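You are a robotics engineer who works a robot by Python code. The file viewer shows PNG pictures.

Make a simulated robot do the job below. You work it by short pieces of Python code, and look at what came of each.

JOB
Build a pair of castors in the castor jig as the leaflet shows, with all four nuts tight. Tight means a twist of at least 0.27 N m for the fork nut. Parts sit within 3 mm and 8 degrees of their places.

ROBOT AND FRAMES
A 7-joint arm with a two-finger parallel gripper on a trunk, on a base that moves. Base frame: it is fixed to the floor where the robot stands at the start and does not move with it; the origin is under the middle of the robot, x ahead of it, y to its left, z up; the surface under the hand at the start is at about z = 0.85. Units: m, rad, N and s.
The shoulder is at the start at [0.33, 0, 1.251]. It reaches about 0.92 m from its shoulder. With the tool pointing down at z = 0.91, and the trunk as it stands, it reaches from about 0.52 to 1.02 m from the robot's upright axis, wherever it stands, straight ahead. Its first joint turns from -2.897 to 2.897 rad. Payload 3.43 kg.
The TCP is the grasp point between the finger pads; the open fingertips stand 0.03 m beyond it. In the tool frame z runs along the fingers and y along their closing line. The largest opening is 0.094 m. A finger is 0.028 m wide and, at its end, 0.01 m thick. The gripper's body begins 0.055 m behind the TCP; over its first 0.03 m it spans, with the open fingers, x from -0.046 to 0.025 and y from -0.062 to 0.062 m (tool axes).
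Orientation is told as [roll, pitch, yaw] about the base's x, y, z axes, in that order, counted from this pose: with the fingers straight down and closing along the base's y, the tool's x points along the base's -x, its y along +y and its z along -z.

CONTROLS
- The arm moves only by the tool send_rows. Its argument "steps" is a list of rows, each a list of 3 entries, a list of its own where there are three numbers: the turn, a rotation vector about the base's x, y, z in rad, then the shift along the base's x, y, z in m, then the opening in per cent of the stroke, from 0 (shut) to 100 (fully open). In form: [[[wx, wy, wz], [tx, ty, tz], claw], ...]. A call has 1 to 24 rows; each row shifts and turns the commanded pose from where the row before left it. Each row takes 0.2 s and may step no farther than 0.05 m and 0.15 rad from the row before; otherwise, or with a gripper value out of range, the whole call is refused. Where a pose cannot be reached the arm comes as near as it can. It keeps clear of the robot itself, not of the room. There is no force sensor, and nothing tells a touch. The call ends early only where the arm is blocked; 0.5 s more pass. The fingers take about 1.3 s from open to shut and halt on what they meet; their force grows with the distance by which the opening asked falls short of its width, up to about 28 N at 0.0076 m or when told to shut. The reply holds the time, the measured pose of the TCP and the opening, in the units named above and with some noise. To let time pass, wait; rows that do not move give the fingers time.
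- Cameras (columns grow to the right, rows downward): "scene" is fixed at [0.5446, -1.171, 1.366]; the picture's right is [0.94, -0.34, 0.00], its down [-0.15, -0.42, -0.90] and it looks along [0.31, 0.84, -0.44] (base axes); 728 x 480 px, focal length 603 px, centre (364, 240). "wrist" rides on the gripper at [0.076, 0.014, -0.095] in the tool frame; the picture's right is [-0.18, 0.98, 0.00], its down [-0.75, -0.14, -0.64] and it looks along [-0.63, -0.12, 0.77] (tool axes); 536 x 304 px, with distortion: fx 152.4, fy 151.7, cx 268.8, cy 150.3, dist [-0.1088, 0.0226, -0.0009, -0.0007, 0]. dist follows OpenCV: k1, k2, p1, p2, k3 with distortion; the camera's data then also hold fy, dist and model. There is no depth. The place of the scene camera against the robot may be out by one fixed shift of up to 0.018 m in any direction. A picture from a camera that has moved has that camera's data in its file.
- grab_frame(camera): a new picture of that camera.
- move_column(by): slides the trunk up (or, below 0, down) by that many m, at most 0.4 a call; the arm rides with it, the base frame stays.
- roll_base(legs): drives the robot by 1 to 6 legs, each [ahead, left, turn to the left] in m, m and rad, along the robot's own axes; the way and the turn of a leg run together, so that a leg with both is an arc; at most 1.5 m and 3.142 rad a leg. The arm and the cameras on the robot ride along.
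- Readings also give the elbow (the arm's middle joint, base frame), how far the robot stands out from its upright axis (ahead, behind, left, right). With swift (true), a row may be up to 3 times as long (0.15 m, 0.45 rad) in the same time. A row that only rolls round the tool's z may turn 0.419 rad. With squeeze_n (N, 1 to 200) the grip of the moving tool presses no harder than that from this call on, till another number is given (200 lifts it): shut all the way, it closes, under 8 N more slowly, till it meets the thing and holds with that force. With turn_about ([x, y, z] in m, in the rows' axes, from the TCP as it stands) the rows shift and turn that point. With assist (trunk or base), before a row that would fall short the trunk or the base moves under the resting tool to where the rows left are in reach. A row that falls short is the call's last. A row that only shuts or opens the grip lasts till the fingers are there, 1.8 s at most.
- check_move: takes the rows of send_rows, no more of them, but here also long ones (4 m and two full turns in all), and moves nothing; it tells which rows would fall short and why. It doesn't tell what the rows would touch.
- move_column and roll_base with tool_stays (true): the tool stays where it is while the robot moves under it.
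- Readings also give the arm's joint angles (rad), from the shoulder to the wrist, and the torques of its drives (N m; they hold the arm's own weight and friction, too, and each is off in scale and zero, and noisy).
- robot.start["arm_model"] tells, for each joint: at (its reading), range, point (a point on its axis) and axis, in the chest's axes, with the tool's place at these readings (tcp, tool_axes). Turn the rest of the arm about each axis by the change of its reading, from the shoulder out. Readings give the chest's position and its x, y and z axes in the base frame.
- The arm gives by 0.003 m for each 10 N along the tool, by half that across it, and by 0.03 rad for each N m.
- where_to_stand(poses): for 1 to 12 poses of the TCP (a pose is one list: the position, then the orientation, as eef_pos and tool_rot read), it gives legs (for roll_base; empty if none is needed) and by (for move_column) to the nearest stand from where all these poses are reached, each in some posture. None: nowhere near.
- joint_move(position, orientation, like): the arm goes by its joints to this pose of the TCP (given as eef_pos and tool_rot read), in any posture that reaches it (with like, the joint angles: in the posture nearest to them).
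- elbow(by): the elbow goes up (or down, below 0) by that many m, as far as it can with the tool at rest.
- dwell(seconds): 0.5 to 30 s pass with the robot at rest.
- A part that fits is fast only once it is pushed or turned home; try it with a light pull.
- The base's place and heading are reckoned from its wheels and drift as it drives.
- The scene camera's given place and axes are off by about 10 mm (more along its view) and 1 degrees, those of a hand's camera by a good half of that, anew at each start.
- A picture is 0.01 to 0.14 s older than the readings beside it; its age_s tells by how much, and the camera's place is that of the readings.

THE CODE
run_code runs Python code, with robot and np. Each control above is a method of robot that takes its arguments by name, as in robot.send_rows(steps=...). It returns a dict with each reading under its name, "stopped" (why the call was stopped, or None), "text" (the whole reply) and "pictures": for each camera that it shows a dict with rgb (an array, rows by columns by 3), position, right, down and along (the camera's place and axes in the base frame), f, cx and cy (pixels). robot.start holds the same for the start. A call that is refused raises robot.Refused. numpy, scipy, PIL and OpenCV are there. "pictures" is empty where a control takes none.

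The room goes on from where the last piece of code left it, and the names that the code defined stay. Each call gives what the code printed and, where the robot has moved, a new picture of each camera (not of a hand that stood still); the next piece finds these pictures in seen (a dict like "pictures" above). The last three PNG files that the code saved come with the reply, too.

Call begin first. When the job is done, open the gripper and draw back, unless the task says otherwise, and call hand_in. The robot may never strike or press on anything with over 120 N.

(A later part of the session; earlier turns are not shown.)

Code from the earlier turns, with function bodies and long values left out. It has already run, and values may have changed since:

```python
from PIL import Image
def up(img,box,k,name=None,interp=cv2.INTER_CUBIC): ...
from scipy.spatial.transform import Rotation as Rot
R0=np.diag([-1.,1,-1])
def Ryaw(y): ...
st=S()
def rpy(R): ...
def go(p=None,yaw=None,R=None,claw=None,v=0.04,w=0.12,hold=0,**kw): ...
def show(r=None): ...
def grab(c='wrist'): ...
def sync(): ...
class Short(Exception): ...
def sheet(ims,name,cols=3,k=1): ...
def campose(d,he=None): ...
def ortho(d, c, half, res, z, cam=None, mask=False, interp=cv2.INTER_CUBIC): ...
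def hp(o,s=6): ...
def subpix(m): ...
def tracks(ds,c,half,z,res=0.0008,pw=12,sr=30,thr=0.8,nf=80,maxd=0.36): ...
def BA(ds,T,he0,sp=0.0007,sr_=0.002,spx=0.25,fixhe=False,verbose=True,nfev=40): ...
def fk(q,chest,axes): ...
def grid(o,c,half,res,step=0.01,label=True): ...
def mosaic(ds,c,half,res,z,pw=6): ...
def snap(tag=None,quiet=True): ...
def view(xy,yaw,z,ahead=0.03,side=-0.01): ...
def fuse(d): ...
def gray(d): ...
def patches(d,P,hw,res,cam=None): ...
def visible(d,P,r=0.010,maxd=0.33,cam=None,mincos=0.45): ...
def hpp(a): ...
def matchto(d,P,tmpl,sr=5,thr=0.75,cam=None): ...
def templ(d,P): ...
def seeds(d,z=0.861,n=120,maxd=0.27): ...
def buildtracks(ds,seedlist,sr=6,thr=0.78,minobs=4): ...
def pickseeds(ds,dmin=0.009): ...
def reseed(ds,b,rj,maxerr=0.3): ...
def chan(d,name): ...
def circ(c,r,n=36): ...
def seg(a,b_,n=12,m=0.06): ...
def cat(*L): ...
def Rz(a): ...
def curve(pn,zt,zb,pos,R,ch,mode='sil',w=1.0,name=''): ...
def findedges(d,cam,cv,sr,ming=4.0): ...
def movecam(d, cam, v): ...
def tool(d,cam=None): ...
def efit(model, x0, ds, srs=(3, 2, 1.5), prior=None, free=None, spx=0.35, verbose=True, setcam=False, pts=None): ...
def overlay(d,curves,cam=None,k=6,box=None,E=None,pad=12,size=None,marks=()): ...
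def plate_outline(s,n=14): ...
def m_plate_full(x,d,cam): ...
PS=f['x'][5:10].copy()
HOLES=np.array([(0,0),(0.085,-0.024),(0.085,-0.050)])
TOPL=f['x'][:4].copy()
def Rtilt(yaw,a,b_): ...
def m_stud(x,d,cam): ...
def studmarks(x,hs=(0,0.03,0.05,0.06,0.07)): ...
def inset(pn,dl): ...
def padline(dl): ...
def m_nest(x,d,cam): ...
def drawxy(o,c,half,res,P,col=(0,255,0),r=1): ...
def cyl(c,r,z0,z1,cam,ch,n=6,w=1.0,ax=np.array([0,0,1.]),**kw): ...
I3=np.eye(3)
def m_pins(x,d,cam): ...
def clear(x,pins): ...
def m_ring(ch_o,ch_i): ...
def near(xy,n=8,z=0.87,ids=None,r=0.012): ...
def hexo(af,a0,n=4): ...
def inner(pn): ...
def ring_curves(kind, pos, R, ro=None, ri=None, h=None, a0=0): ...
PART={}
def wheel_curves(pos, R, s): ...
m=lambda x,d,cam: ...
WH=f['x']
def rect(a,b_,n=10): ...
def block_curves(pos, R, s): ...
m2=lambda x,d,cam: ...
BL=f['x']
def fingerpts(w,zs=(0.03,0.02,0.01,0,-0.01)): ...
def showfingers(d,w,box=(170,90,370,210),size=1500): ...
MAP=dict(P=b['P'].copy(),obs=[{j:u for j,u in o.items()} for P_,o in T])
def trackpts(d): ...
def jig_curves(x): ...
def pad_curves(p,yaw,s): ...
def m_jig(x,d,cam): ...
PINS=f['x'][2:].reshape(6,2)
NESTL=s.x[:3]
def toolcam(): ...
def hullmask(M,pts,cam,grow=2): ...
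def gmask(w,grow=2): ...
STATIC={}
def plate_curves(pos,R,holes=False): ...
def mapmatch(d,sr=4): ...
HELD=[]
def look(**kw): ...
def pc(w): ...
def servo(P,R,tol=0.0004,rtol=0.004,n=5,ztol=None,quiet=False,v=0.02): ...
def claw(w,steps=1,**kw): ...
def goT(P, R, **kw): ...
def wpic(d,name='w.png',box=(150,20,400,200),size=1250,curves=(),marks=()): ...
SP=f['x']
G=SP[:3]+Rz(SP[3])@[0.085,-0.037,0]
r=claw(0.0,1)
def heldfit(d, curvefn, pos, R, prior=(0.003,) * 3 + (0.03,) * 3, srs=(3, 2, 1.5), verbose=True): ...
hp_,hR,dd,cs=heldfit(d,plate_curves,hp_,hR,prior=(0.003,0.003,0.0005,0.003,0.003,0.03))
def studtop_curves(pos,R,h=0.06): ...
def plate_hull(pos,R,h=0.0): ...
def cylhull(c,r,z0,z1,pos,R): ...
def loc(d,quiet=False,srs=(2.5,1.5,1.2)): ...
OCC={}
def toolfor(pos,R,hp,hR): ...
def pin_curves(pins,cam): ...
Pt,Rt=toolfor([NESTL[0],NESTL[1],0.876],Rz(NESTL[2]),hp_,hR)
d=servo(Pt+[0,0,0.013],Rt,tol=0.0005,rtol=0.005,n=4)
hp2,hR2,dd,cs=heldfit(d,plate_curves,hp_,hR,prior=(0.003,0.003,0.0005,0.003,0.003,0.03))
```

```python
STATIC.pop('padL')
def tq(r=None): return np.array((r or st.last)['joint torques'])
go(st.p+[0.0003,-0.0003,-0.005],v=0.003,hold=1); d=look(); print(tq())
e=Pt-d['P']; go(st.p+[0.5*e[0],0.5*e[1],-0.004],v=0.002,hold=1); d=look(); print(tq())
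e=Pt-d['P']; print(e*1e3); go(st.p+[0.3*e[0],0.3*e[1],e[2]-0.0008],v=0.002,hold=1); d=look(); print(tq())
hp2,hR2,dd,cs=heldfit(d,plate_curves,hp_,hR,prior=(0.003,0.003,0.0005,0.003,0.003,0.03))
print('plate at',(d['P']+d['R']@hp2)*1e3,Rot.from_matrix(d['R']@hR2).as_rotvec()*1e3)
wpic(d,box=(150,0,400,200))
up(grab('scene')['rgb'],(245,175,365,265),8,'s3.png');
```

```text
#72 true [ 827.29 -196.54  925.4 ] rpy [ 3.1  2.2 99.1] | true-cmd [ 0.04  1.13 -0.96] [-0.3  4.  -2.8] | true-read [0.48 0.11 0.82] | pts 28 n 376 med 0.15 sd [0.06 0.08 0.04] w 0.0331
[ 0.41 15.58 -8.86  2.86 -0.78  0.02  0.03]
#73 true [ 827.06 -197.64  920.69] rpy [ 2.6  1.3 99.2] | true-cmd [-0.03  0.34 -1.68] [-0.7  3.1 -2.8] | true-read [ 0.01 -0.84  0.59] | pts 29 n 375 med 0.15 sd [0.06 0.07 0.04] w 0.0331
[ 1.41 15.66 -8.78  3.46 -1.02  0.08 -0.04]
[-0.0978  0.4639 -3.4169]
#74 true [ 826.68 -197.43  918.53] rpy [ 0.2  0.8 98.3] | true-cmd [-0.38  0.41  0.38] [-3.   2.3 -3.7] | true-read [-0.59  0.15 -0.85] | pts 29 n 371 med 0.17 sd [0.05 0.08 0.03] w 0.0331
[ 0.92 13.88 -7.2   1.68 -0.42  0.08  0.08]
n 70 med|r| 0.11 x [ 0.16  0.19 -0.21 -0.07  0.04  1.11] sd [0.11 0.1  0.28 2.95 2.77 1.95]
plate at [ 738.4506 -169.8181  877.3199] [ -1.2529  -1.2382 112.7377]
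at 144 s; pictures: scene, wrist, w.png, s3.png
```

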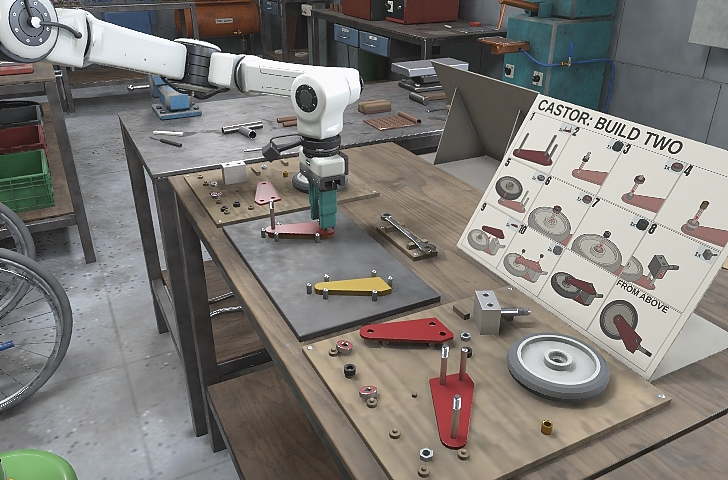

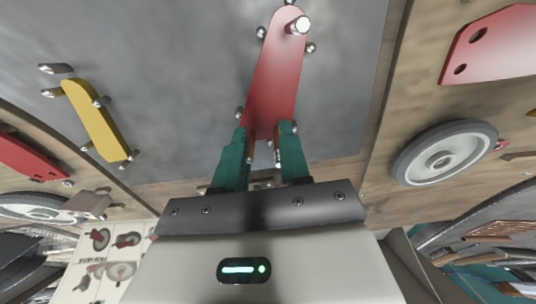

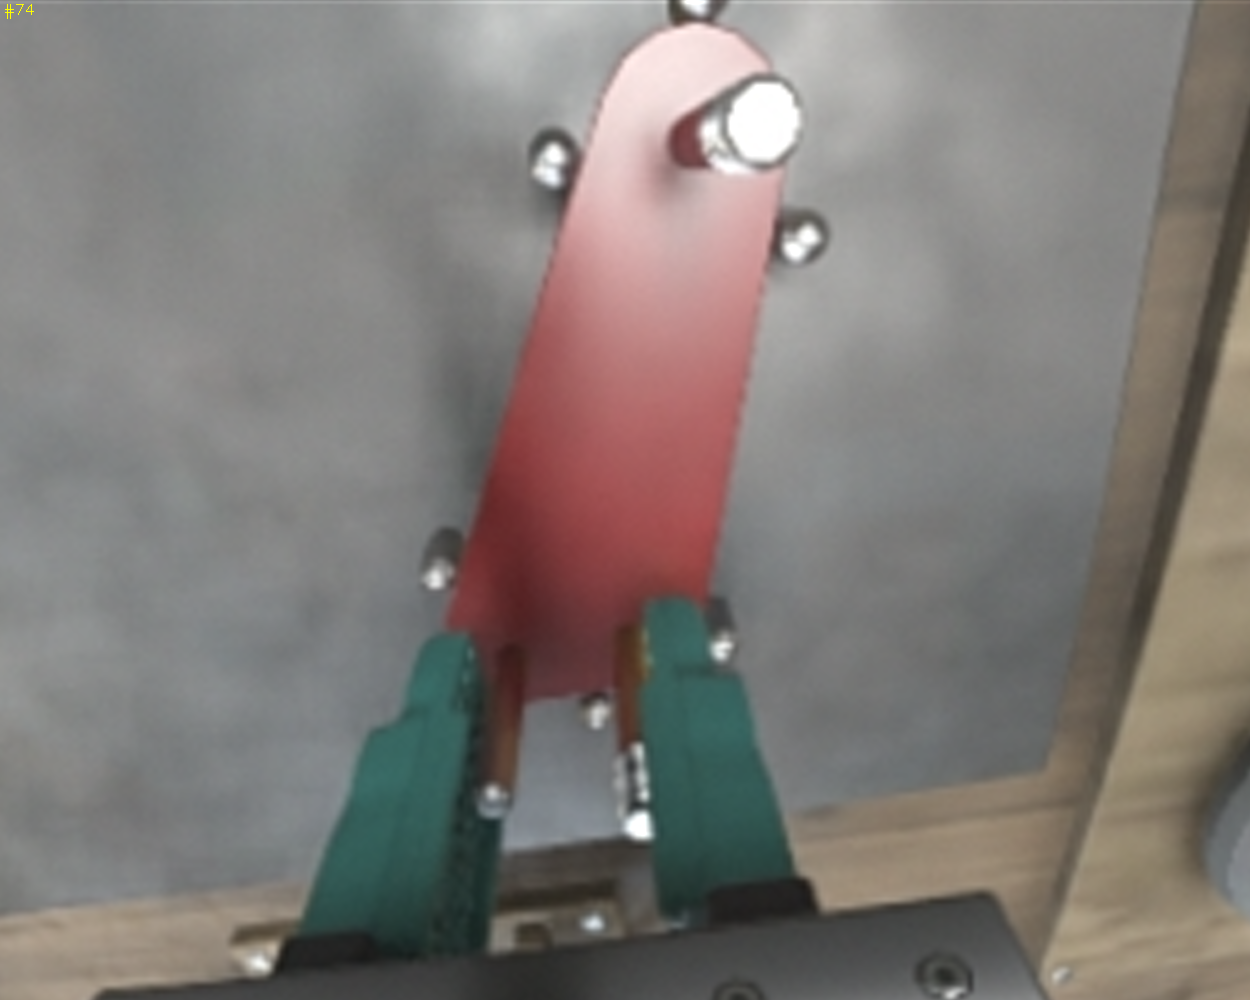

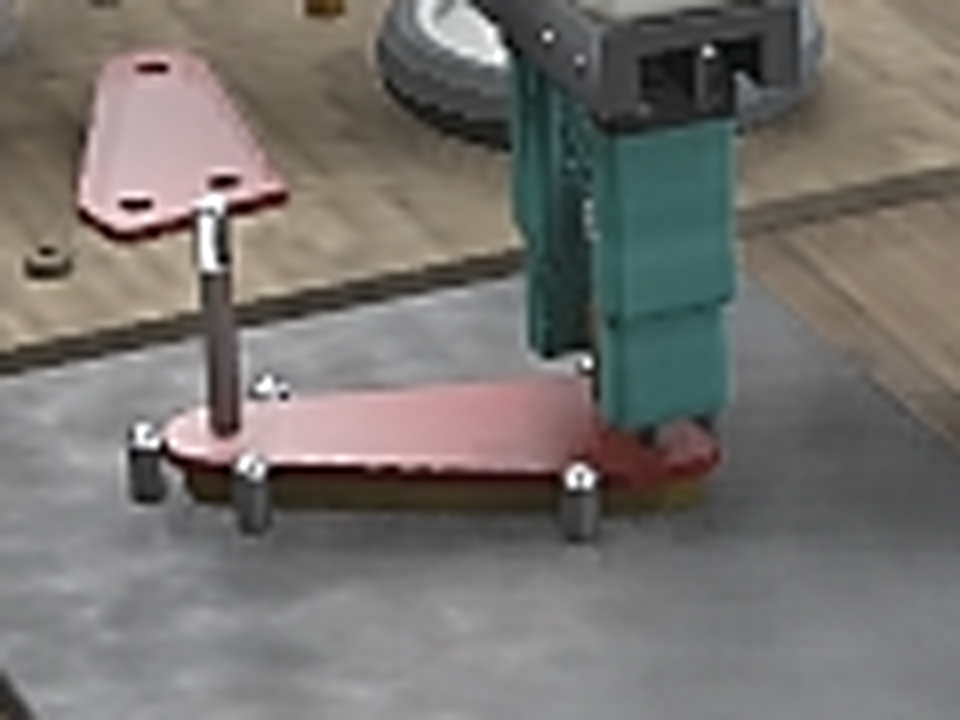

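```python
claw(0.05,2); HELD[:]=[]
go(st.p+[0,0,0.065],v=0.015); go(claw=100,hold=1)
n2=len(st.log)
for xy,y,z in [((0.77,-0.18),0.11,0.98),((0.745,-0.17),1.3,0.975),((0.80,-0.19),0.7,0.975),((0.77,-0.18),-1.2,0.975),((0.77,-0.18),-2.2,0.975),((0.77,-0.18),-3.0,0.975)]:
    try: loc(view(xy,y,z,ahead=0.02))
    except Short as e: print('short',xy,y,e)
dsP=st.log[n2:]
f=efit(lambda x,d,cam:plate_curves(x[:3],Rz(x[3])),[NESTL[0],NESTL[1],0.877,NESTL[2]],dsP,free=(0.0006,0.0002)); PL=f['x']
def holesW(x): return x[:2]+HOLES@Rz(x[3])[:2,:2].T
print(holesW(PL)*1e3)
sheet([overlay(d,plate_curves(PL[:3],Rz(PL[3])),size=520,pad=25,marks=studmarks(np.r_[PL,0,0],(0,0.05,0.06))) for d in dsP],'s1.png')
```

```text
#75 true [ 789.44 -188.7   978.49] rpy [ -1.5  -0.8 105.7] | true-cmd [-1.54 -0.96 -1.51] [-1.4 -0.9 -4.3] | true-read [ 0.07 -0.85  0.72] | pts 36 n 558 med 0.17 sd [0.1  0.08 0.06] w 0.0936
#76 true [ 759.63 -153.62  974.93] rpy [  -2.6   -1.4 1296. ] | true-cmd [-0.35 -0.22 -0.07] [ 0.6 -2.9 -4. ] | true-read [-0.4   0.12 -0.13] | pts 24 n 193 med 0.16 sd [0.14 0.13 0.16] w 0.0936
#77 true [ 819.43 -185.46  973.94] rpy [ -1.1   2.4 694.1] | true-cmd [-2.31 -0.7  -1.06] [-2.4  1.2 -5.9] | true-read [-0.75  0.46  0.05] | pts 20 n 444 med 0.23 sd [0.11 0.1  0.06] w 0.0936
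#78 true [ 766.45 -201.84  975.24] rpy [   -1.3    -1.4 -1207.9] | true-cmd [-1.48  0.43  0.24] [-1.8  0.7 -7.9] | true-read [-0.28  0.67 -0.53] | pts 16 n 110 med 0.19 sd [0.15 0.14 0.21] w 0.0936
#79 true [ 749.47 -190.52  974.79] rpy [   -1.     -0.1 -2207.6] | true-cmd [-0.67 -0.24 -0.21] [ 0.5  0.9 -7.6] | true-read [ 0.49  0.25 -0.08] | pts 18 n 161 med 0.12 sd [0.14 0.11 0.1 ] w 0.0936
#80 true [ 747.12 -174.37  973.81] rpy [   -2.4    -1.  -3011.3] | true-cmd [-1.67 -1.45 -1.19] [  2.2   1.3 -11.3] | true-read [ 0.34  0.49 -0.05] | pts 31 n 515 med 0.17 sd [0.11 0.1  0.06] w 0.0936
n 519 med|r| 0.13 x [ 738.62 -169.95  877.96  112.55] sd [0.1  0.1  0.16 0.9 ]
[[ 738.6243 -169.9476]
 [ 825.7819 -184.2496]
 [ 828.7019 -210.0851]]
at 161 s; pictures: scene, wrist, s1.png
```

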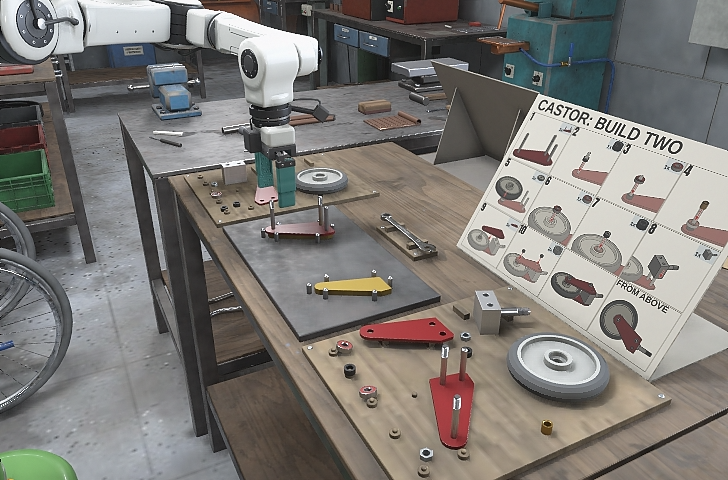

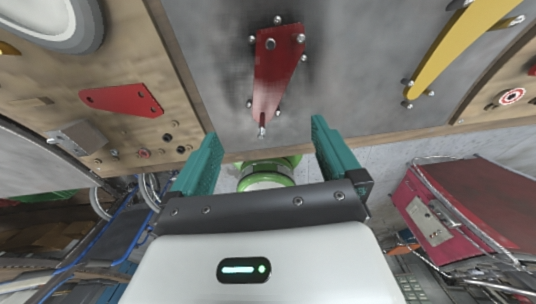

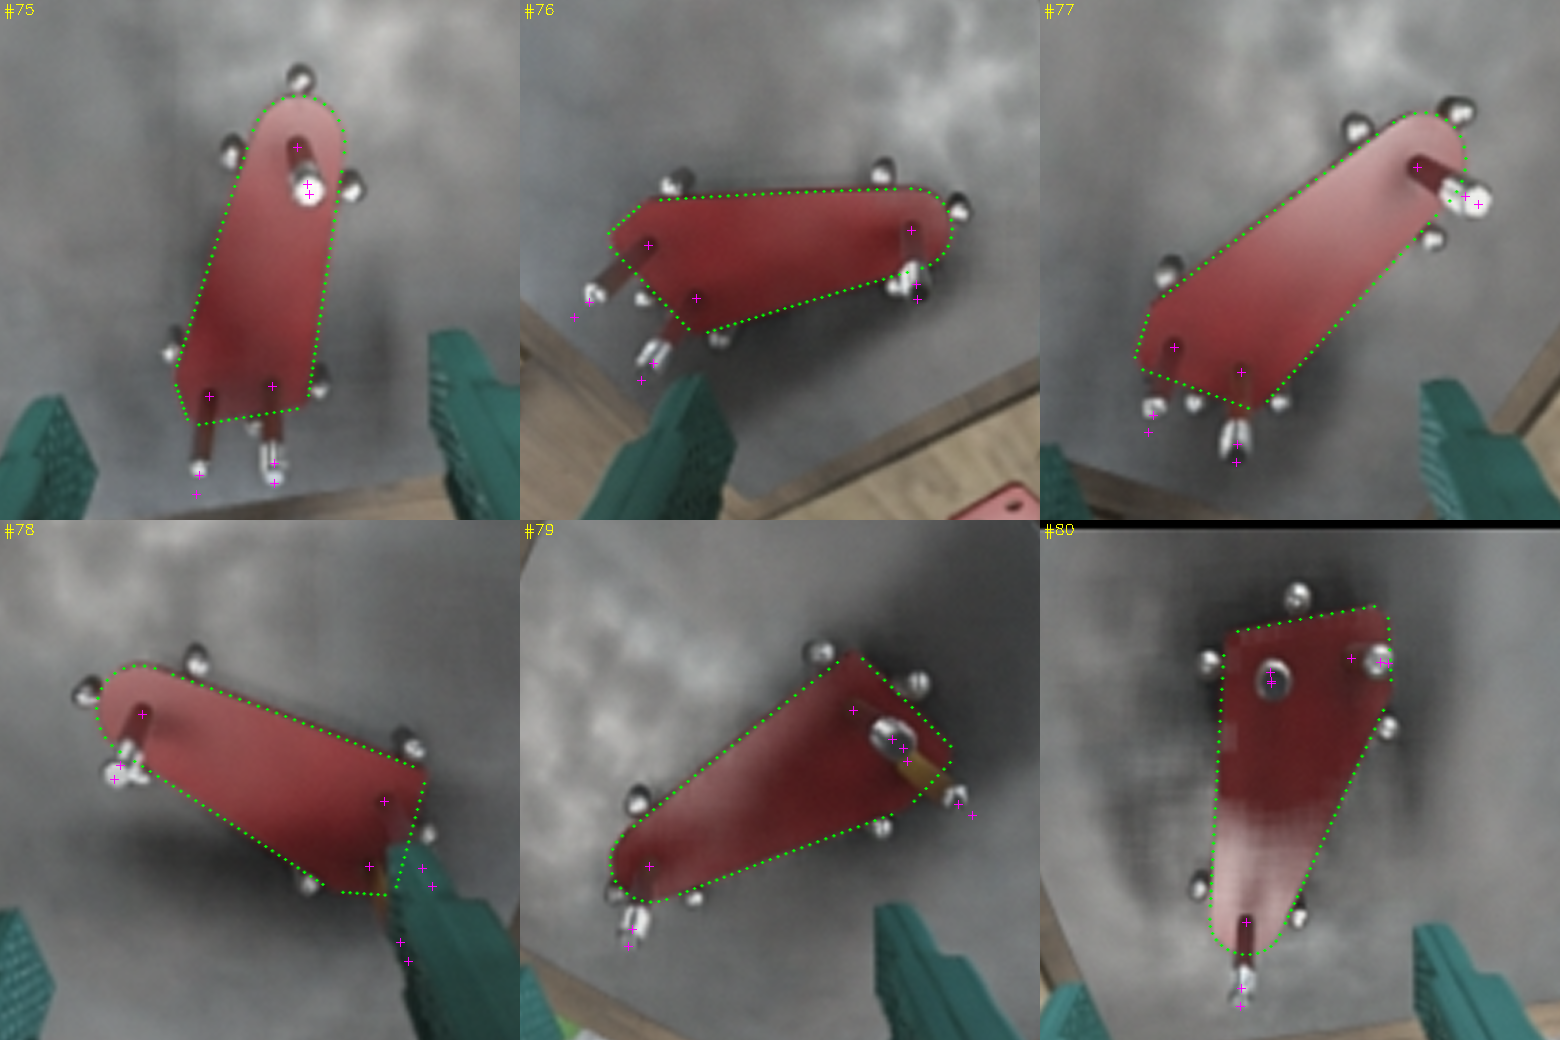

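```python
STATIC['plateL']=plate_curves(PL[:3],Rz(PL[3]))
HW=holesW(PL)
ims=[]
for k,zt in ((0,0.935),(1,0.935),(2,0.925)):
    for d in dsP:
        ims.append(drawxy(ortho(d,HW[k],0.013,0.0001,zt),HW[k],0.013,0.0001,circ(HW[k],0.004,24)[0]))
sheet(ims,'s1.png',cols=6)
hh=[]
for i in (65,66,74):
    d=st.log[i]; dd=dict(d); dd['cam']=toolcam()
    m=lambda x,d_,cam:[dict(curve(circ(x[:2],x[3],24),x[2],x[2],hp_,hR,'L','top'),held=True)]
    f=efit(m,[0,0,0.058,0.0032],[dd],prior=[1e-4,1e-4,1,1])
Image.fromarray(overlay(dd,m(f['x'],dd,None),size=700,pad=12)).save('s2.png')
```

```text
n 24 med|r| 0.07 x [ 0.15  0.01 58.81  2.93] sd [0.04 0.1  0.56 0.04]
n 24 med|r| 0.07 x [ 0.15  0.01 58.75  2.93] sd [0.04 0.1  0.56 0.04]
n 24 med|r| 0.11 x [ 0.16  0.01 58.8   3.04] sd [0.04 0.1  0.57 0.04]
at 161 s; pictures: s1.png, s2.png
```

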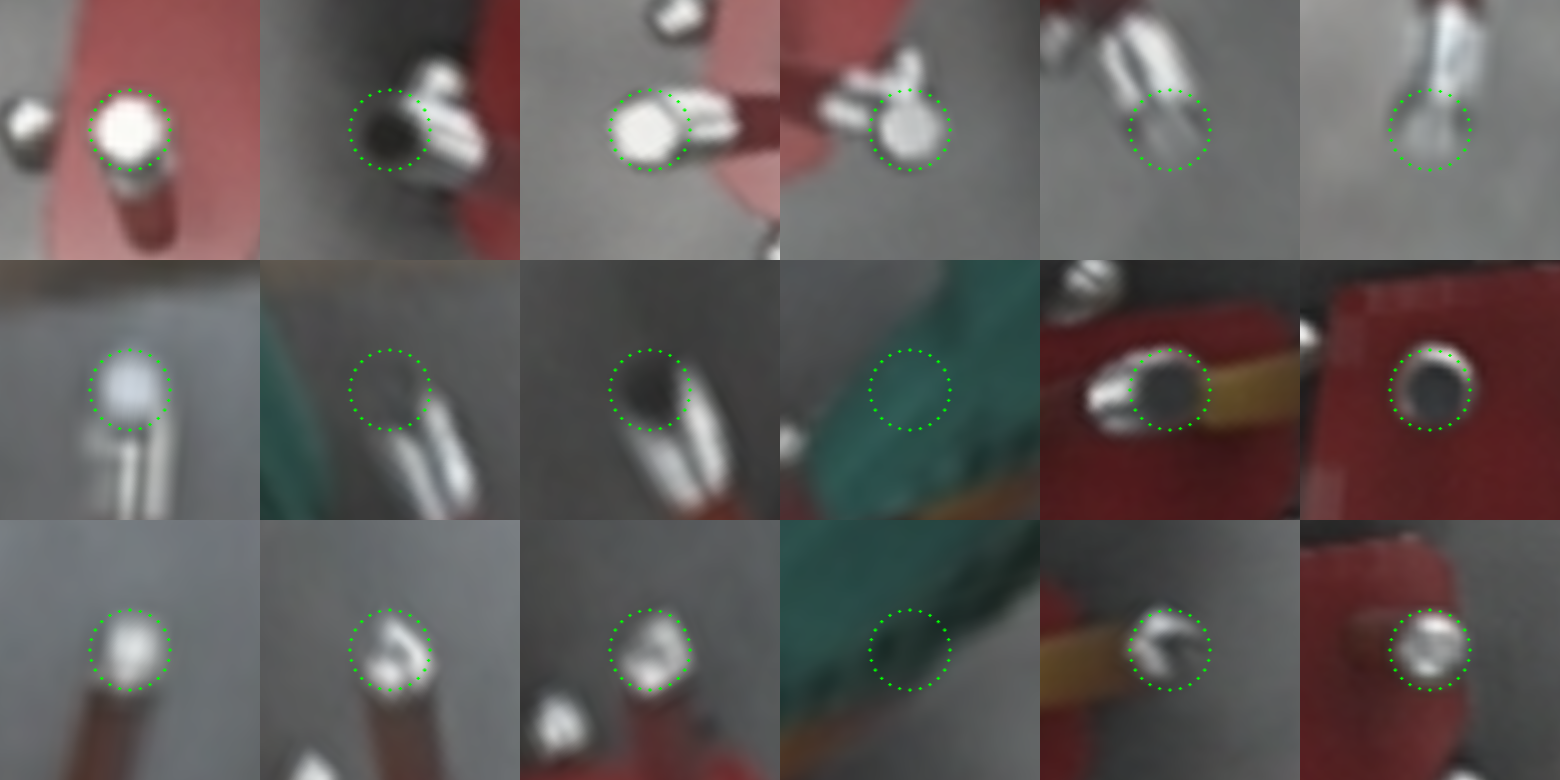

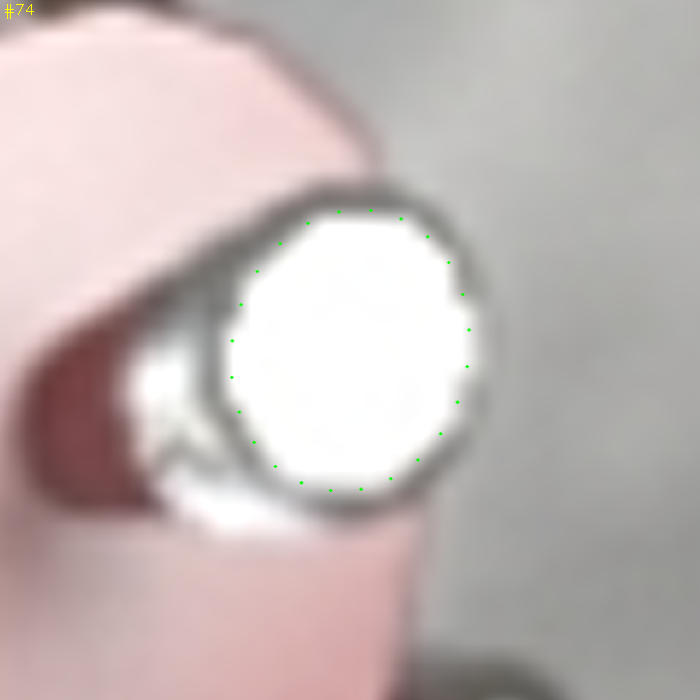

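```python
ZT=0.8608
def disc(c,r): return np.r_[circ(c,r,24)[0],[c]]
def poly(V,n=20): V=np.array(V); return np.concatenate([np.linspace(V[i],V[(i+1)%len(V)],n) for i in range(len(V))])
def boxpts(c,yaw,a,b_): return np.array(c)[:2]+poly([(a,b_),(-a,b_),(-a,-b_),(a,-b_)],30)@Rz(yaw)[:2,:2].T
OBS={}
for i,c in enumerate([(726,-25),(676,-31),(670,28.5),(664,84),(657,143),(651,192)]): OBS['peg%d'%i]=disc(np.array(c)*1e-3,0.007)
OBS['pin']=disc((0.717,0.079),0.003); OBS['rail1']=boxpts((0.777,0.181),0.11,0.005,0.022); OBS['rail2']=boxpts((0.725,0.187),0.11,0.005,0.022)
for k,r_ in dict(sp1=7,sp2=7,br1=11,br2=11,tube=6,nut1=7.5,nut2=7.5).items(): OBS[k]=disc(PART[k][:2],r_*1e-3)
OBS['wheel']=circ(WH[:2],0.059,120)[0]; OBS['top']=TOPL[:2]+plate_outline(PS,40)[0]@Rz(TOPL[3])[:2,:2].T
OBS['block']=np.r_[boxpts(BL[:2],BL[3],0.013,0.025),boxpts(BL[:2]+Rz(BL[3])[:2,0]*0.036,BL[3],0.023,0.005)]
OBS['rail3']=boxpts((0.866,0.210),-0.3,0.005,0.022); OBS['rail4']=boxpts((0.911,0.196),-0.3,0.005,0.028)
def fclear(c,yaw,w0,w1,skip=(),th=0.011):
    best=(1,'')
    for k,p in OBS.items():
        if k in skip: continue
        q=np.abs((p-np.array(c)[:2])@Rz(yaw)[:2,:2]); dx=np.maximum(q[:,0]-0.014,0); dy=np.maximum(np.maximum(w0/2-q[:,1],q[:,1]-(w1/2+th)),0)
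        best=min(best,(np.hypot(dx,dy).min(),k))
    return best
for k,od in dict(sp1=14,sp2=14,br1=22,br2=22,tube=12,nut1=13,nut2=13).items():
    print(k,[(round(y,1),round(fclear(PART[k],y,od*1e-3,od*1e-3+0.009,(k,))[0]*1e3,1)) for y in np.arange(-1.5,1.6,0.3)])
H={'sp':0.008,'br':0.007,'tube':0.012,'nut':0.0065}; OD={'sp':0.014,'br':0.022,'tube':0.012,'nut':0.013}
RO={'sp':0.0071,'br':0.0097,'tube':0.0065,'nut':0.0066}; RI={'sp':0.0046,'br':0.00387,'tube':0.0039,'nut':0.00387}
def rc(kind,pos,R,a0=0): return ring_curves(kind,np.array(pos),R,RO[kind],RI[kind],H[kind],a0)
def refit(k,ds,verbose=True):
    kind=k.rstrip('0123456789R'); x=PART[k]
    f=efit(lambda x_,d,cam:rc(kind,[x_[0],x_[1],ZT+H[kind]],I3,x_[2]),[x[0],x[1],x[5]],ds,srs=(2,1.2,1),prior=[0.002,0.002,0.2 if kind=='nut' else 0],verbose=False)
    if verbose: print('  refit',k,(f['x'][:2]*1e3).round(2),'moved',((f['x'][:2]-x[:2])*1e3).round(2),'ang',f['x'][2].round(3))
    return f['x']
def mapoff(c,r):
    MAP['off']|=np.linalg.norm(MAP['P'][:,:2]-np.array(c)[:2],axis=1)<r
def approach(k,yaw,tip=0.0015,extra=0.009,zsafe=0.99,dxy=(0,0)):
    kind=k.rstrip('0123456789R'); c=PART[k][:2]+np.array(dxy); R=Ryaw(yaw); zf=ZT+tip+0.03
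    if st.p[2]<zsafe-0.003: go([st.p[0],st.p[1],zsafe],v=0.02)
    goT([c[0],c[1],zsafe],R,claw=pc(OD[kind]+extra)); goT([c[0],c[1],zf+0.03],R,v=0.02,hold=1); d=look()
    d=servo([c[0],c[1],zf+0.016],R,tol=0.0008,rtol=0.012,n=3); refit(k,st.log[-2:])
    go(st.p+[0,0,-0.012]+np.r_[0.7*(c-d['P'][:2]),0],v=0.006,hold=1); d=look()
    d=servo([c[0],c[1],zf],R,tol=0.0007,rtol=0.012,n=3,ztol=0.0006,v=0.004)
    return d
go(yaw=-1.5); go([0.72,-0.1,0.99],0)
d=approach('sp1',0.0,tip=0.002)
wpic(d,box=(220,90,320,170),size=1000,curves=rc('sp',[*PART['sp1'][:2],ZT+0.008],I3)); print(tq())
```

```text
sp1 [(np.float64(-1.5), np.float64(0.0)), (np.float64(-1.2), np.float64(1.3)), (np.float64(-0.9), np.float64(0.8)), (np.float64(-0.6), np.float64(0.0)), (np.float64(-0.3), np.float64(1.3)), (np.float64(0.0), np.float64(5.0)), (np.float64(0.3), np.float64(2.2)), (np.float64(0.6), np.float64(5.2)), (np.float64(0.9), np.float64(5.9)), (np.float64(1.2), np.float64(2.0)), (np.float64(1.5), np.float64(0.0))]
sp2 [(np.float64(-1.5), np.float64(0.0)), (np.float64(-1.2), np.float64(0.0)), (np.float64(-0.9), np.float64(0.0)), (np.float64(-0.6), np.float64(0.0)), (np.float64(-0.3), np.float64(0.0)), (np.float64(0.0), np.float64(0.0)), (np.float64(0.3), np.float64(0.0)), (np.float64(0.6), np.float64(0.0)), (np.float64(0.9), np.float64(0.0)), (np.float64(1.2), np.float64(0.0)), (np.float64(1.5), np.float64(0.0))]
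br1 [(np.float64(-1.5), np.float64(2.7)), (np.float64(-1.2), np.float64(3.6)), (np.float64(-0.9), np.float64(0.0)), (np.float64(-0.6), np.float64(0.0)), (np.float64(-0.3), np.float64(0.0)), (np.float64(0.0), np.float64(0.0)), (np.float64(0.3), np.float64(0.0)), (np.float64(0.6), np.float64(0.0)), (np.float64(0.9), np.float64(0.0)), (np.float64(1.2), np.float64(0.0)), (np.float64(1.5), np.float64(0.2))]
br2 [(np.float64(-1.5), np.float64(15.7)), (np.float64(-1.2), np.float64(8.5)), (np.float64(-0.9), np.float64(5.6)), (np.float64(-0.6), np.float64(2.3)), (np.float64(-0.3), np.float64(2.0)), (np.float64(0.0), np.float64(4.7)), (np.float64(0.3), np.float64(3.1)), (np.float64(0.6), np.float64(1.5)), (np.float64(0.9), np.float64(4.1)), (np.float64(1.2), np.float64(9.9)), (np.float64(1.5), np.float64(16.6))]
tube [(np.float64(-1.5), np.float64(18.6)), (np.float64(-1.2), np.float64(16.6)), (np.float64(-0.9), np.float64(14.5)), (np.float64(-0.6), np.float64(16.7)), (np.float64(-0.3), np.float64(20.0)), (np.float64(0.0), np.float64(18.4)), (np.float64(0.3), np.float64(19.8)), (np.float64(0.6), np.float64(19.7)), (np.float64(0.9), np.float64(15.2)), (np.float64(1.2), np.float64(14.7)), (np.float64(1.5), np.float64(17.9))]
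nut1 [(np.float64(-1.5), np.float64(0.0)), (np.float64(-1.2), np.float64(0.0)), (np.float64(-0.9), np.float64(0.0)), (np.float64(-0.6), np.float64(0.0)), (np.float64(-0.3), np.float64(0.0)), (np.float64(0.0), np.float64(0.0)), (np.float64(0.3), np.float64(0.0)), (np.float64(0.6), np.float64(0.0)), (np.float64(0.9), np.float64(0.0)), (np.float64(1.2), np.float64(0.0)), (np.float64(1.5), np.float64(0.0))]
nut2 [(np.float64(-1.5), np.float64(0.7)), (np.float64(-1.2), np.float64(0.0)), (np.float64(-0.9), np.float64(0.0)), (np.float64(-0.6), np.float64(0.0)), (np.float64(-0.3), np.float64(1.6)), (np.float64(0.0), np.float64(6.9)), (np.float64(0.3), np.float64(8.1)), (np.float64(0.6), np.float64(4.9)), (np.float64(0.9), np.float64(0.0)), (np.float64(1.2), np.float64(0.0)), (np.float64(1.5), np.float64(0.0))]
#81 true [702.41  -0.65 924.67] rpy [-8.3  0.6  5.3] | true-cmd [ 0.46 -1.52  0.67] [-6.1  1.8 -6. ] | true-read [-0.74 -0.8  -0.49] | pts 34 n 420 med 0.18 sd [0.06 0.08 0.07] w 0.0235
#82 true [700.24   1.53 907.89] rpy [ 0.3 -3.5  5.2] | true-cmd [ 0.43  0.59 -0.23] [-5.7 -1.6 -0.8] | true-read [ 0.26 -0.24 -0.49] | pts 28 n 413 med 0.22 sd [0.06 0.07 0.06] w 0.0235
#83 true [699.45  -1.23 909.17] rpy [ 0.3 -3.   5.5] | true-cmd [-0.39 -0.06  0.14] [-5.8 -1.1 -0.4] | true-read [-0.78  0.31  0.25] | pts 28 n 405 med 0.21 sd [0.06 0.07 0.07] w 0.0235
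#84 true [699.81  -0.79 908.69] rpy [ 0.2 -3.4  5.2] | true-cmd [-0.62 -0.08 -0.09] [-5.8 -1.5 -0.7] | true-read [-0.39 -0.17  0.39] | pts 28 n 412 med 0.21 sd [0.06 0.07 0.07] w 0.0235
  servo left [0.47 0.21 0.11] [-0.2  3.4 -5.2]
  refit sp1 [700.57  -0.67] moved [ 0.29 -0.08] ang 0.0
#85 true [699.5   -0.58 897.44] rpy [-0.2 -3.5  4.8] | true-cmd [-1.25 -0.02  0.66] [-6.2 -1.6 -1.2] | true-read [-0.45 -0.55  0.38] | pts 20 n 373 med 0.19 sd [0.05 0.07 0.06] w 0.0235
#86 true [701.41  -1.53 891.27] rpy [-0.4 -3.7  5.1] | true-cmd [-0.11 -0.96 -0.86] [-6.4 -1.8 -0.9] | true-read [-0.6  -0.84 -0.05] | pts 17 n 366 med 0.24 sd [0.05 0.07 0.05] w 0.0235
#87 true [700.04  -0.44 893.65] rpy [ 0.3 -3.4  4.8] | true-cmd [-0.34 -0.82 -0.01] [-5.7 -1.5 -1.1] | true-read [ 1.15 -0.59 -0.4 ] | pts 16 n 367 med 0.19 sd [0.05 0.07 0.06] w 0.0235
#88 true [699.7   -0.22 894.09] rpy [ 0.1 -3.4  5. ] | true-cmd [-0.84 -0.51  1.03] [-5.9 -1.5 -0.9] | true-read [ 0.63 -0.33  0.1 ] | pts 17 n 369 med 0.18 sd [0.05 0.07 0.06] w 0.0235
  servo left [ 0.57 -0.36 -1.29] [-0.1  3.4 -5. ]
[ 0.7  12.79 -7.77  3.3  -0.72 -0.03 -0.01]
at 174 s; pictures: scene, wrist, w.png
```

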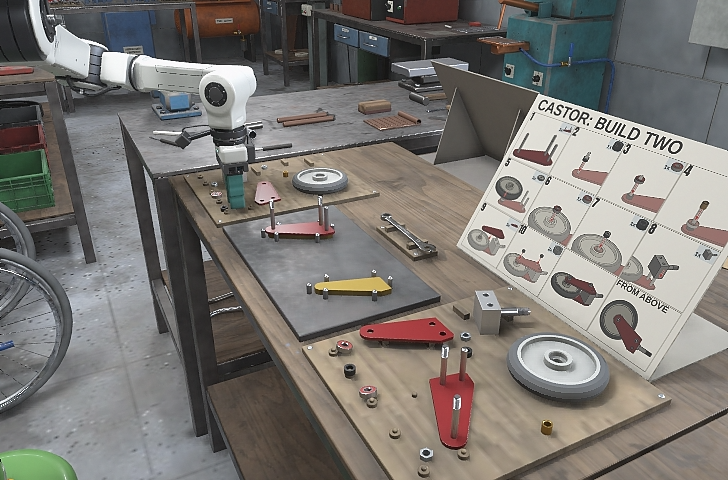

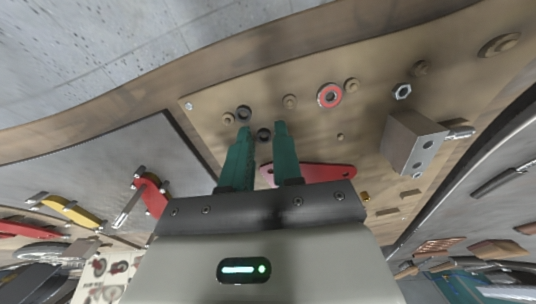

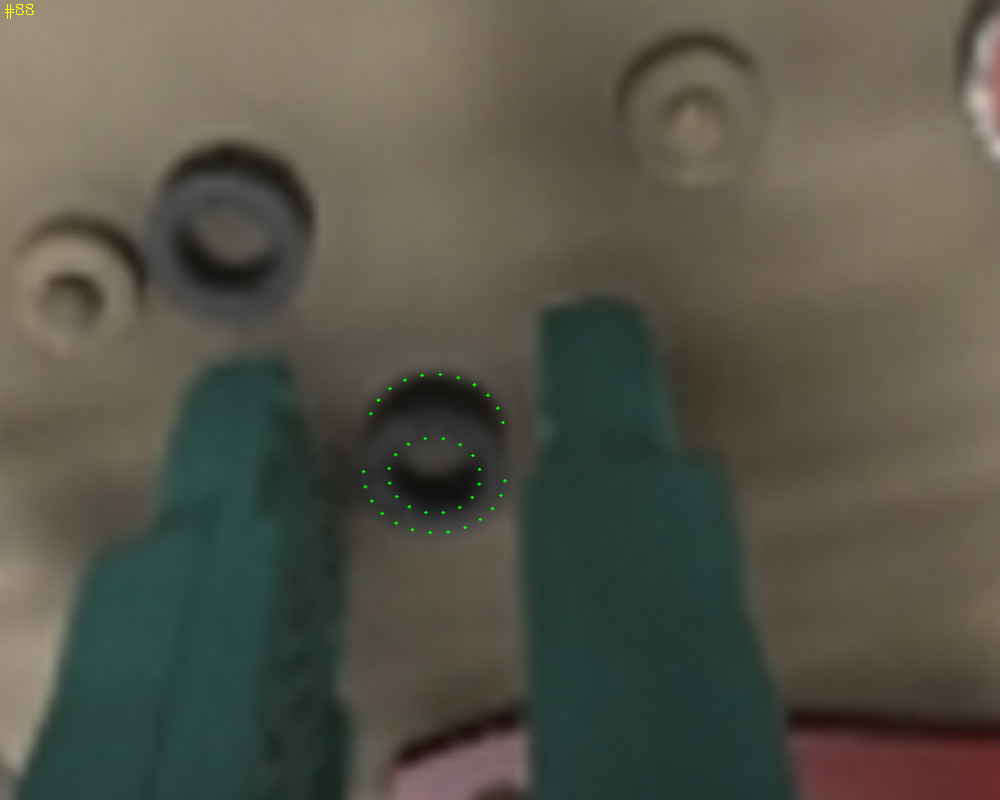

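```python
def grip(w_pre=None):
    if w_pre: claw(w_pre,1)
    r=claw(0.0,1); return r['gripper_width']
def heldring(d,kind,hp,a0=0,verbose=True,pri=(0.002,0.0005,0.0002)):
    dd=dict(d); dd['cam']=toolcam()
    def m(x,d_,cam): return [dict(c,held=True) for c in rc(kind,np.array(hp)+x[:3],R0,a0+x[3])]
    f=efit(m,np.zeros(4),[dd],srs=(1.5,1,1),prior=list(pri)+[0.1 if kind=='nut' else 0],verbose=verbose)
    return np.array(hp)+f['x'][:3],dd,m(f['x'],dd,None),f
print(grip(0.017)); d=look(); d_grip=d
k='sp1'; hp=d['R'].T@(np.r_[PART[k][:2],ZT+0.008]-d['P']); print('expected',hp*1e3)
mapoff(PART[k],0.016); OBS.pop(k)
HELD[:]=[cylhull((0,0),0.007,-0.008,0,hp,R0)]
go(st.p+[0,0,0.02],v=0.008,hold=1); d=look()
hp2,dd,cs,f=heldring(d,'sp',hp); print(hp2*1e3)
go([st.p[0],st.p[1],0.99],v=0.02); goT([HW[0][0],HW[0][1],0.99],Ryaw(0.0),v=0.03,hold=1); d2=look()
hp3,dd2,cs2,f2=heldring(d2,'sp',hp); print(hp3*1e3)
bx=(240,105,290,155)
sheet([overlay(d_grip,[],box=bx,size=520),overlay(dd,cs,box=bx,size=520),overlay(dd2,cs2,box=bx,size=520)],'s1.png')
wpic(d2,box=(200,40,330,170),size=1040,curves=STATIC['plateL']+[curve(circ(HW[0],0.003,12),0.9352,0.9352,0,I3,'L')])
```

```text
0.0141
#89 true [699.81  -1.   894.08] rpy [-0.4 -3.1 -3.8] | true-cmd [-0.74 -1.28  1.02] [-6.4 -1.2 -9.8] | true-read [ 0.4  -0.02 -0.15] | pts 17 n 351 med 0.20 sd [0.05 0.07 0.06] w 0.0141
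expected [-0.3837  0.4331 25.2855]
#90 true [699.22  -0.69 911.42] rpy [ 0.1 -2.8 -2.7] | true-cmd [-1.33 -0.97 -1.64] [-5.9 -0.9 -8.6] | true-read [ 0.98 -0.49 -0.34] | pts 27 n 385 med 0.20 sd [0.06 0.08 0.07] w 0.0141
n 12 med|r| 0.18 x [-0.19 -0.07 -0.    0.  ] sd [0.3  0.37 0.2  0.  ]
[-0.575   0.3657 25.2833]
#91 true [ 739.69 -167.41  992.45] rpy [ 3.8 -1.4  2.3] | true-cmd [-0.27  1.57  0.81] [-2.1 -2.3 -6.3] | true-read [0.44 0.1  0.84] | pts 34 n 597 med 0.15 sd [0.11 0.09 0.09] w 0.0140
n 15 med|r| 0.21 x [ 0.06 -0.15 -0.    0.  ] sd [0.22 0.23 0.2  0.  ]
[-0.3285  0.2815 25.282 ]
at 180 s; pictures: scene, wrist, s1.png, w.png
```

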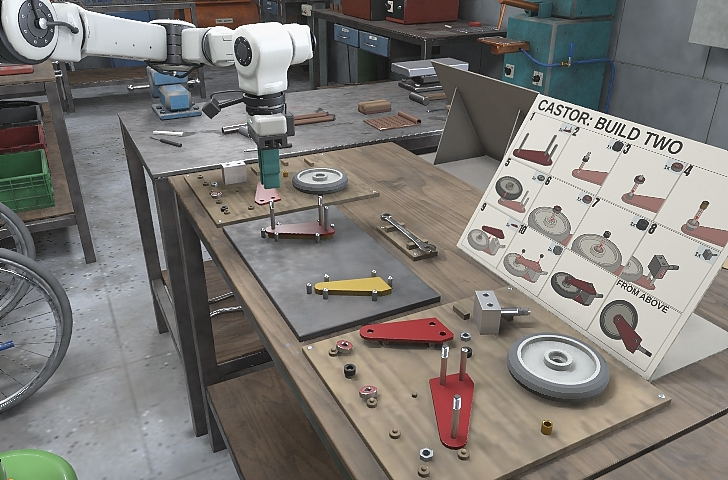

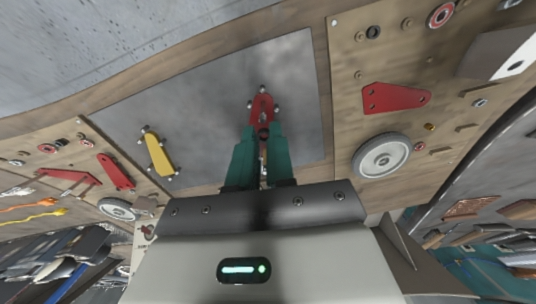

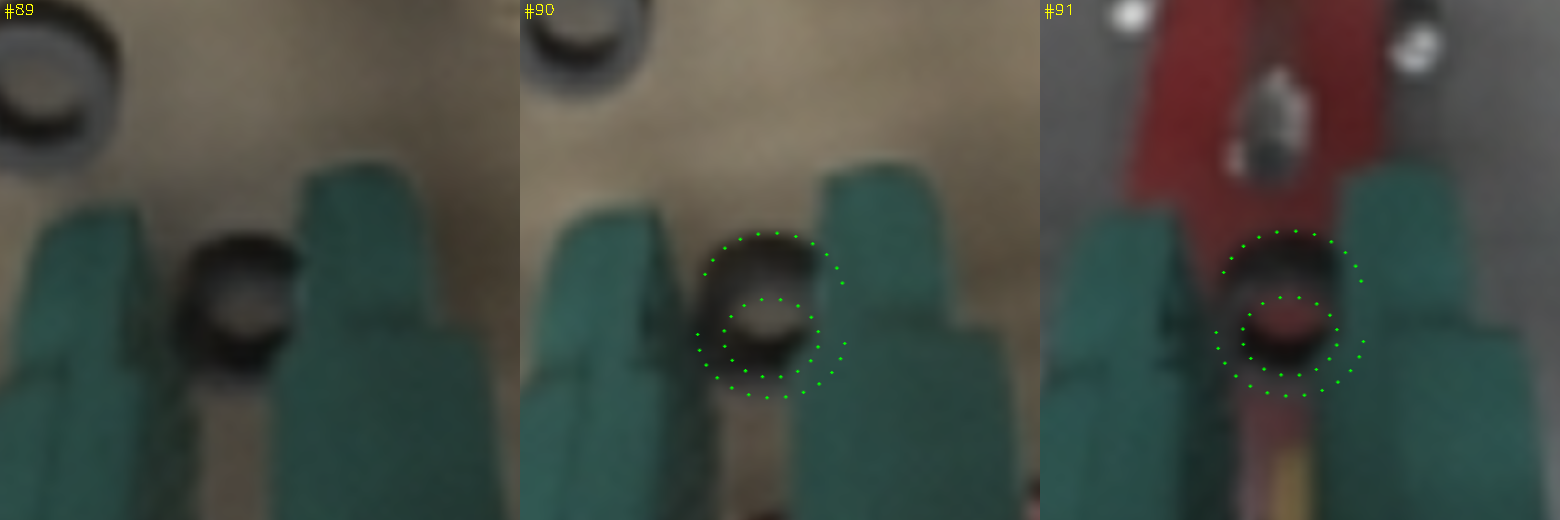

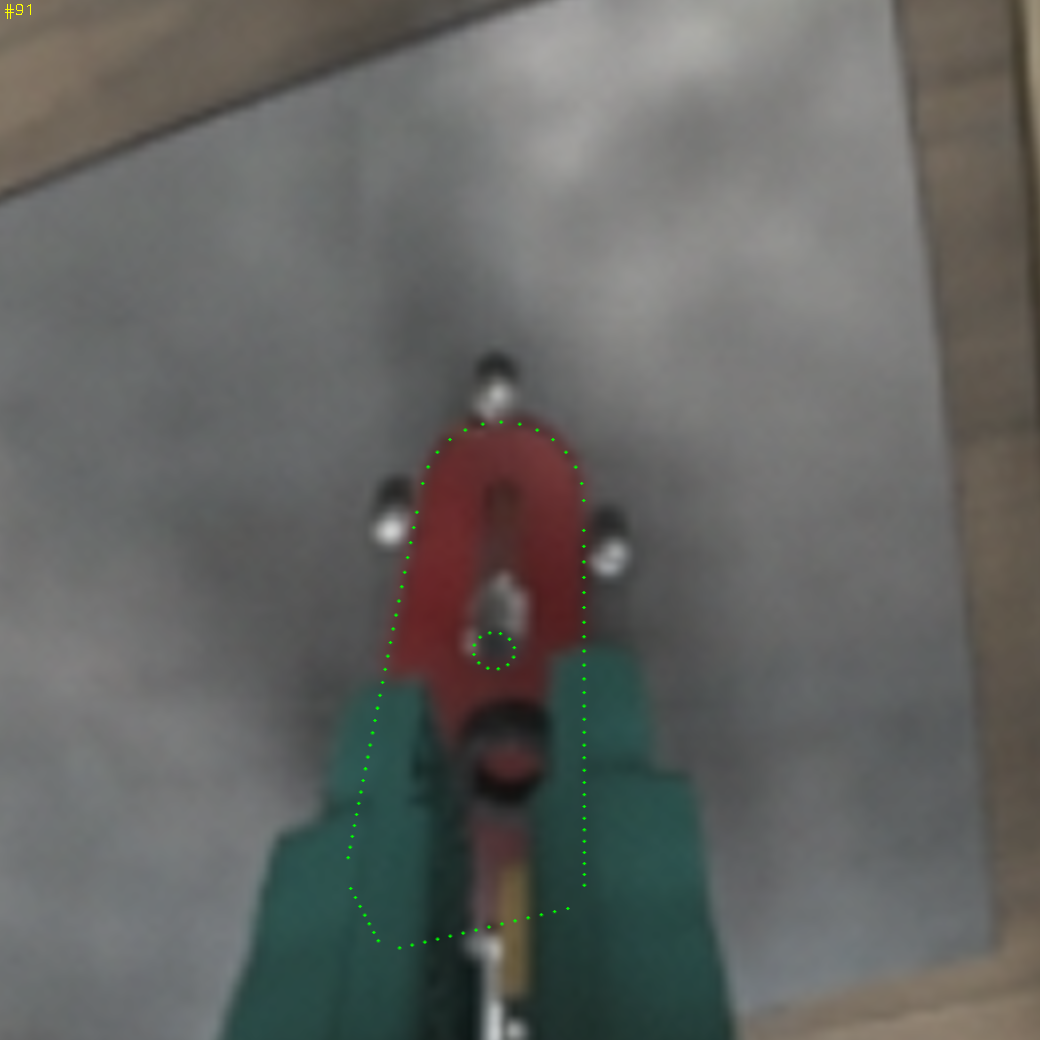

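```python
ZS=0.9352; ZP=0.877
def partpos(d,hp): return d['P']+d['R']@hp
def descend(target,hp,zs,R=None,gain=0.7,v=0.003,maxlag=0.0028,quiet=True,rgain=0.6):
    # move the held point hp (tool frame) down through the heights zs, steering onto target (x,y)
    d=st.log[-1]; off0=d['off'][2]
    for z in zs:
        p=partpos(d,hp); e=np.array(target[:2])-p[:2]; Rn=st.R
        if R is not None:
            er=Rot.from_matrix(R@d['R'].T).as_rotvec(); er[np.abs(er)<np.array([0.004,0.004,0.006])]=0; Rn=Rot.from_rotvec(rgain*er).as_matrix()@st.R
        go(st.p+np.r_[gain*e,z-p[2]],R=Rn,v=v,hold=1); d=look(quiet=quiet); p=partpos(d,hp); lag=p[2]-z
        print('  z %.1f (aim %.1f) err %s rpy %s tq %s w %.4f'%(p[2]*1e3,z*1e3,((p[:2]-target[:2])*1e3).round(2),(rpy(d['R'])*1e3).round(0),tq()[[1,2,3,4,5,6]],d['read']['gripper_width']))
        if lag>maxlag: print('  BLOCKED?'); return d,False
    return d,True
def align(target,hp,z,tol=0.00045,n=6,R=None):
    d=st.log[-1]
    for i in range(n):
        p=partpos(d,hp); e=np.array(target[:2])-p[:2]
        if np.linalg.norm(e)<tol and abs(p[2]-z)<0.0012: return d,True
        d,ok=descend(target,hp,[z],gain=0.6,R=R)
    return d,np.linalg.norm(np.array(target[:2])-partpos(d,hp)[:2])<tol*1.5
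hp=np.array([-0.0004,0.0001,0.0253]); hb=hp+[0,0,0.008]
d,ok=descend(HW[0],hb,[ZS+0.014,ZS+0.008,ZS+0.004],R=Ryaw(0),v=0.005,gain=0.9)
d,ok=align(HW[0],hb,ZS+0.0035); print(ok)
wpic(d,box=(230,90,300,160),size=840,curves=[curve(circ(HW[0],0.003,12),0.9352,0.9352,0,I3,'L')]+STATIC['plateL'])
up(grab('scene')['rgb'],(245,160,315,250),10,'s3.png');
```

```text
z 949.6 (aim 949.2) err [-0.79 -0.2 ] rpy [ 2. -2.  2.] tq [13.43 -8.03  1.62 -0.72  0.01  0.06] w 0.0140
  z 943.0 (aim 943.2) err [ 0.14 -0.47] rpy [ 2. -1.  2.] tq [13.67 -8.04  2.   -0.68  0.04  0.02] w 0.0140
  z 939.5 (aim 939.2) err [ 0.2  -0.42] rpy [ 2. -0.  1.] tq [13.5  -8.04  2.06 -0.67  0.02  0.02] w 0.0140
  z 937.6 (aim 938.7) err [-0.09 -0.25] rpy [ 3. -0.  2.] tq [13.4  -8.    2.54 -0.68  0.03 -0.01] w 0.0140
True
at 183 s; pictures: scene, wrist, w.png, s3.png
```

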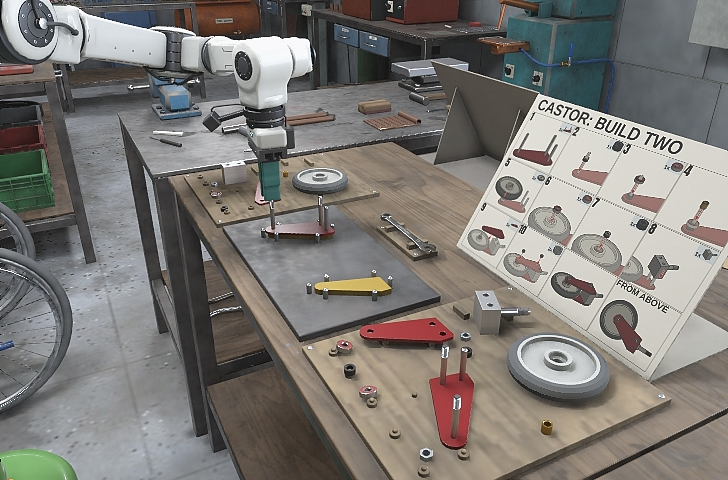

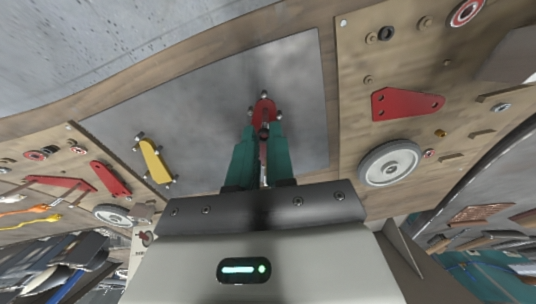

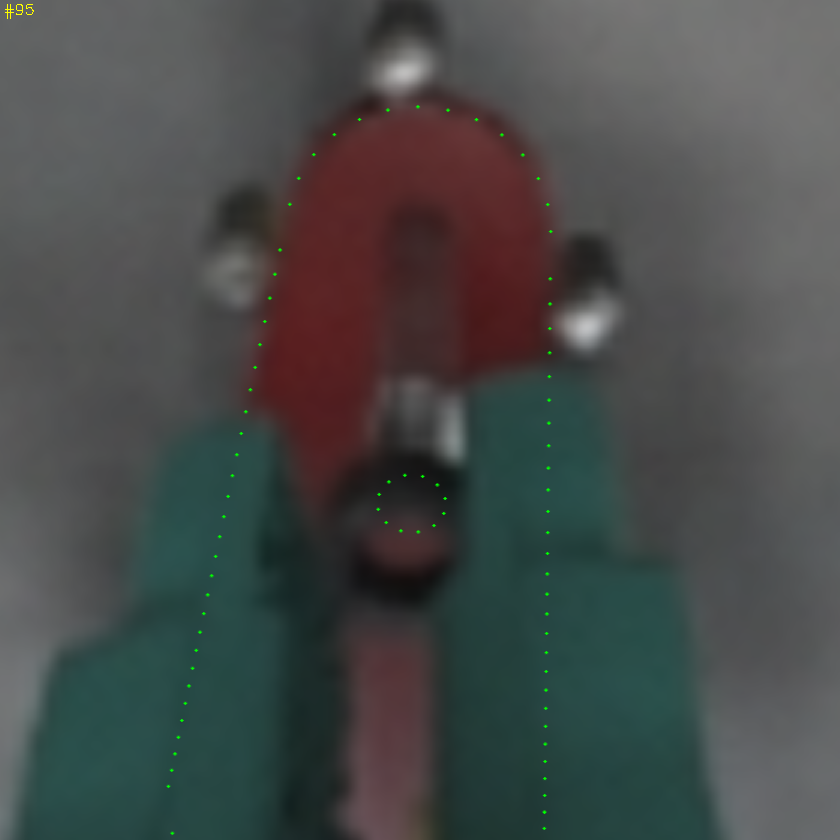

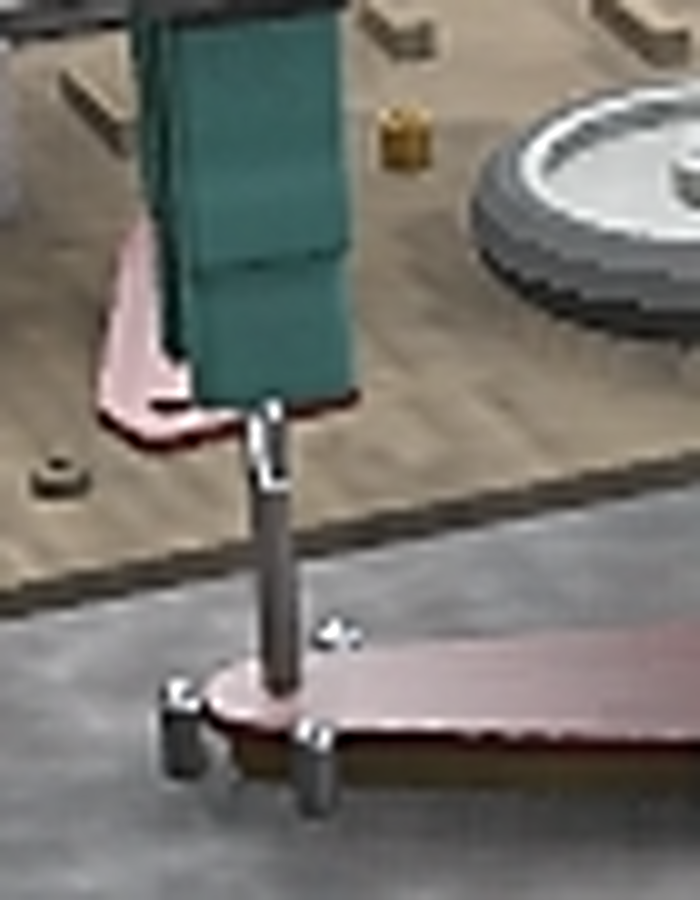

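```python
d,ok=descend(HW[0],hb,[ZS-0.001,ZS-0.004,ZS-0.008,ZS-0.013],gain=0.5,v=0.002)
sheet([overlay(x,[],box=(235,95,295,155),size=400) for x in st.log[-4:]],'s1.png',cols=4)
```

```text
z 933.7 (aim 934.2) err [-0.11  0.2 ] rpy [ 3. -1.  2.] tq [13.43 -8.16  1.96 -0.73  0.04  0.05] w 0.0140
  z 932.2 (aim 931.2) err [0.43 0.3 ] rpy [ 3. -0.  2.] tq [13.19 -7.82  1.97 -0.66  0.08  0.05] w 0.0140
  z 926.5 (aim 927.2) err [ 0.13 -0.66] rpy [ 3. -1.  2.] tq [13.28 -8.05  2.13 -0.76  0.07  0.06] w 0.0140
  z 922.1 (aim 922.2) err [-0.23 -0.64] rpy [ 3. -1.  2.] tq [13.   -8.36  2.17 -0.83  0.   -0.02] w 0.0140
at 186 s; pictures: scene, wrist, s1.png
```

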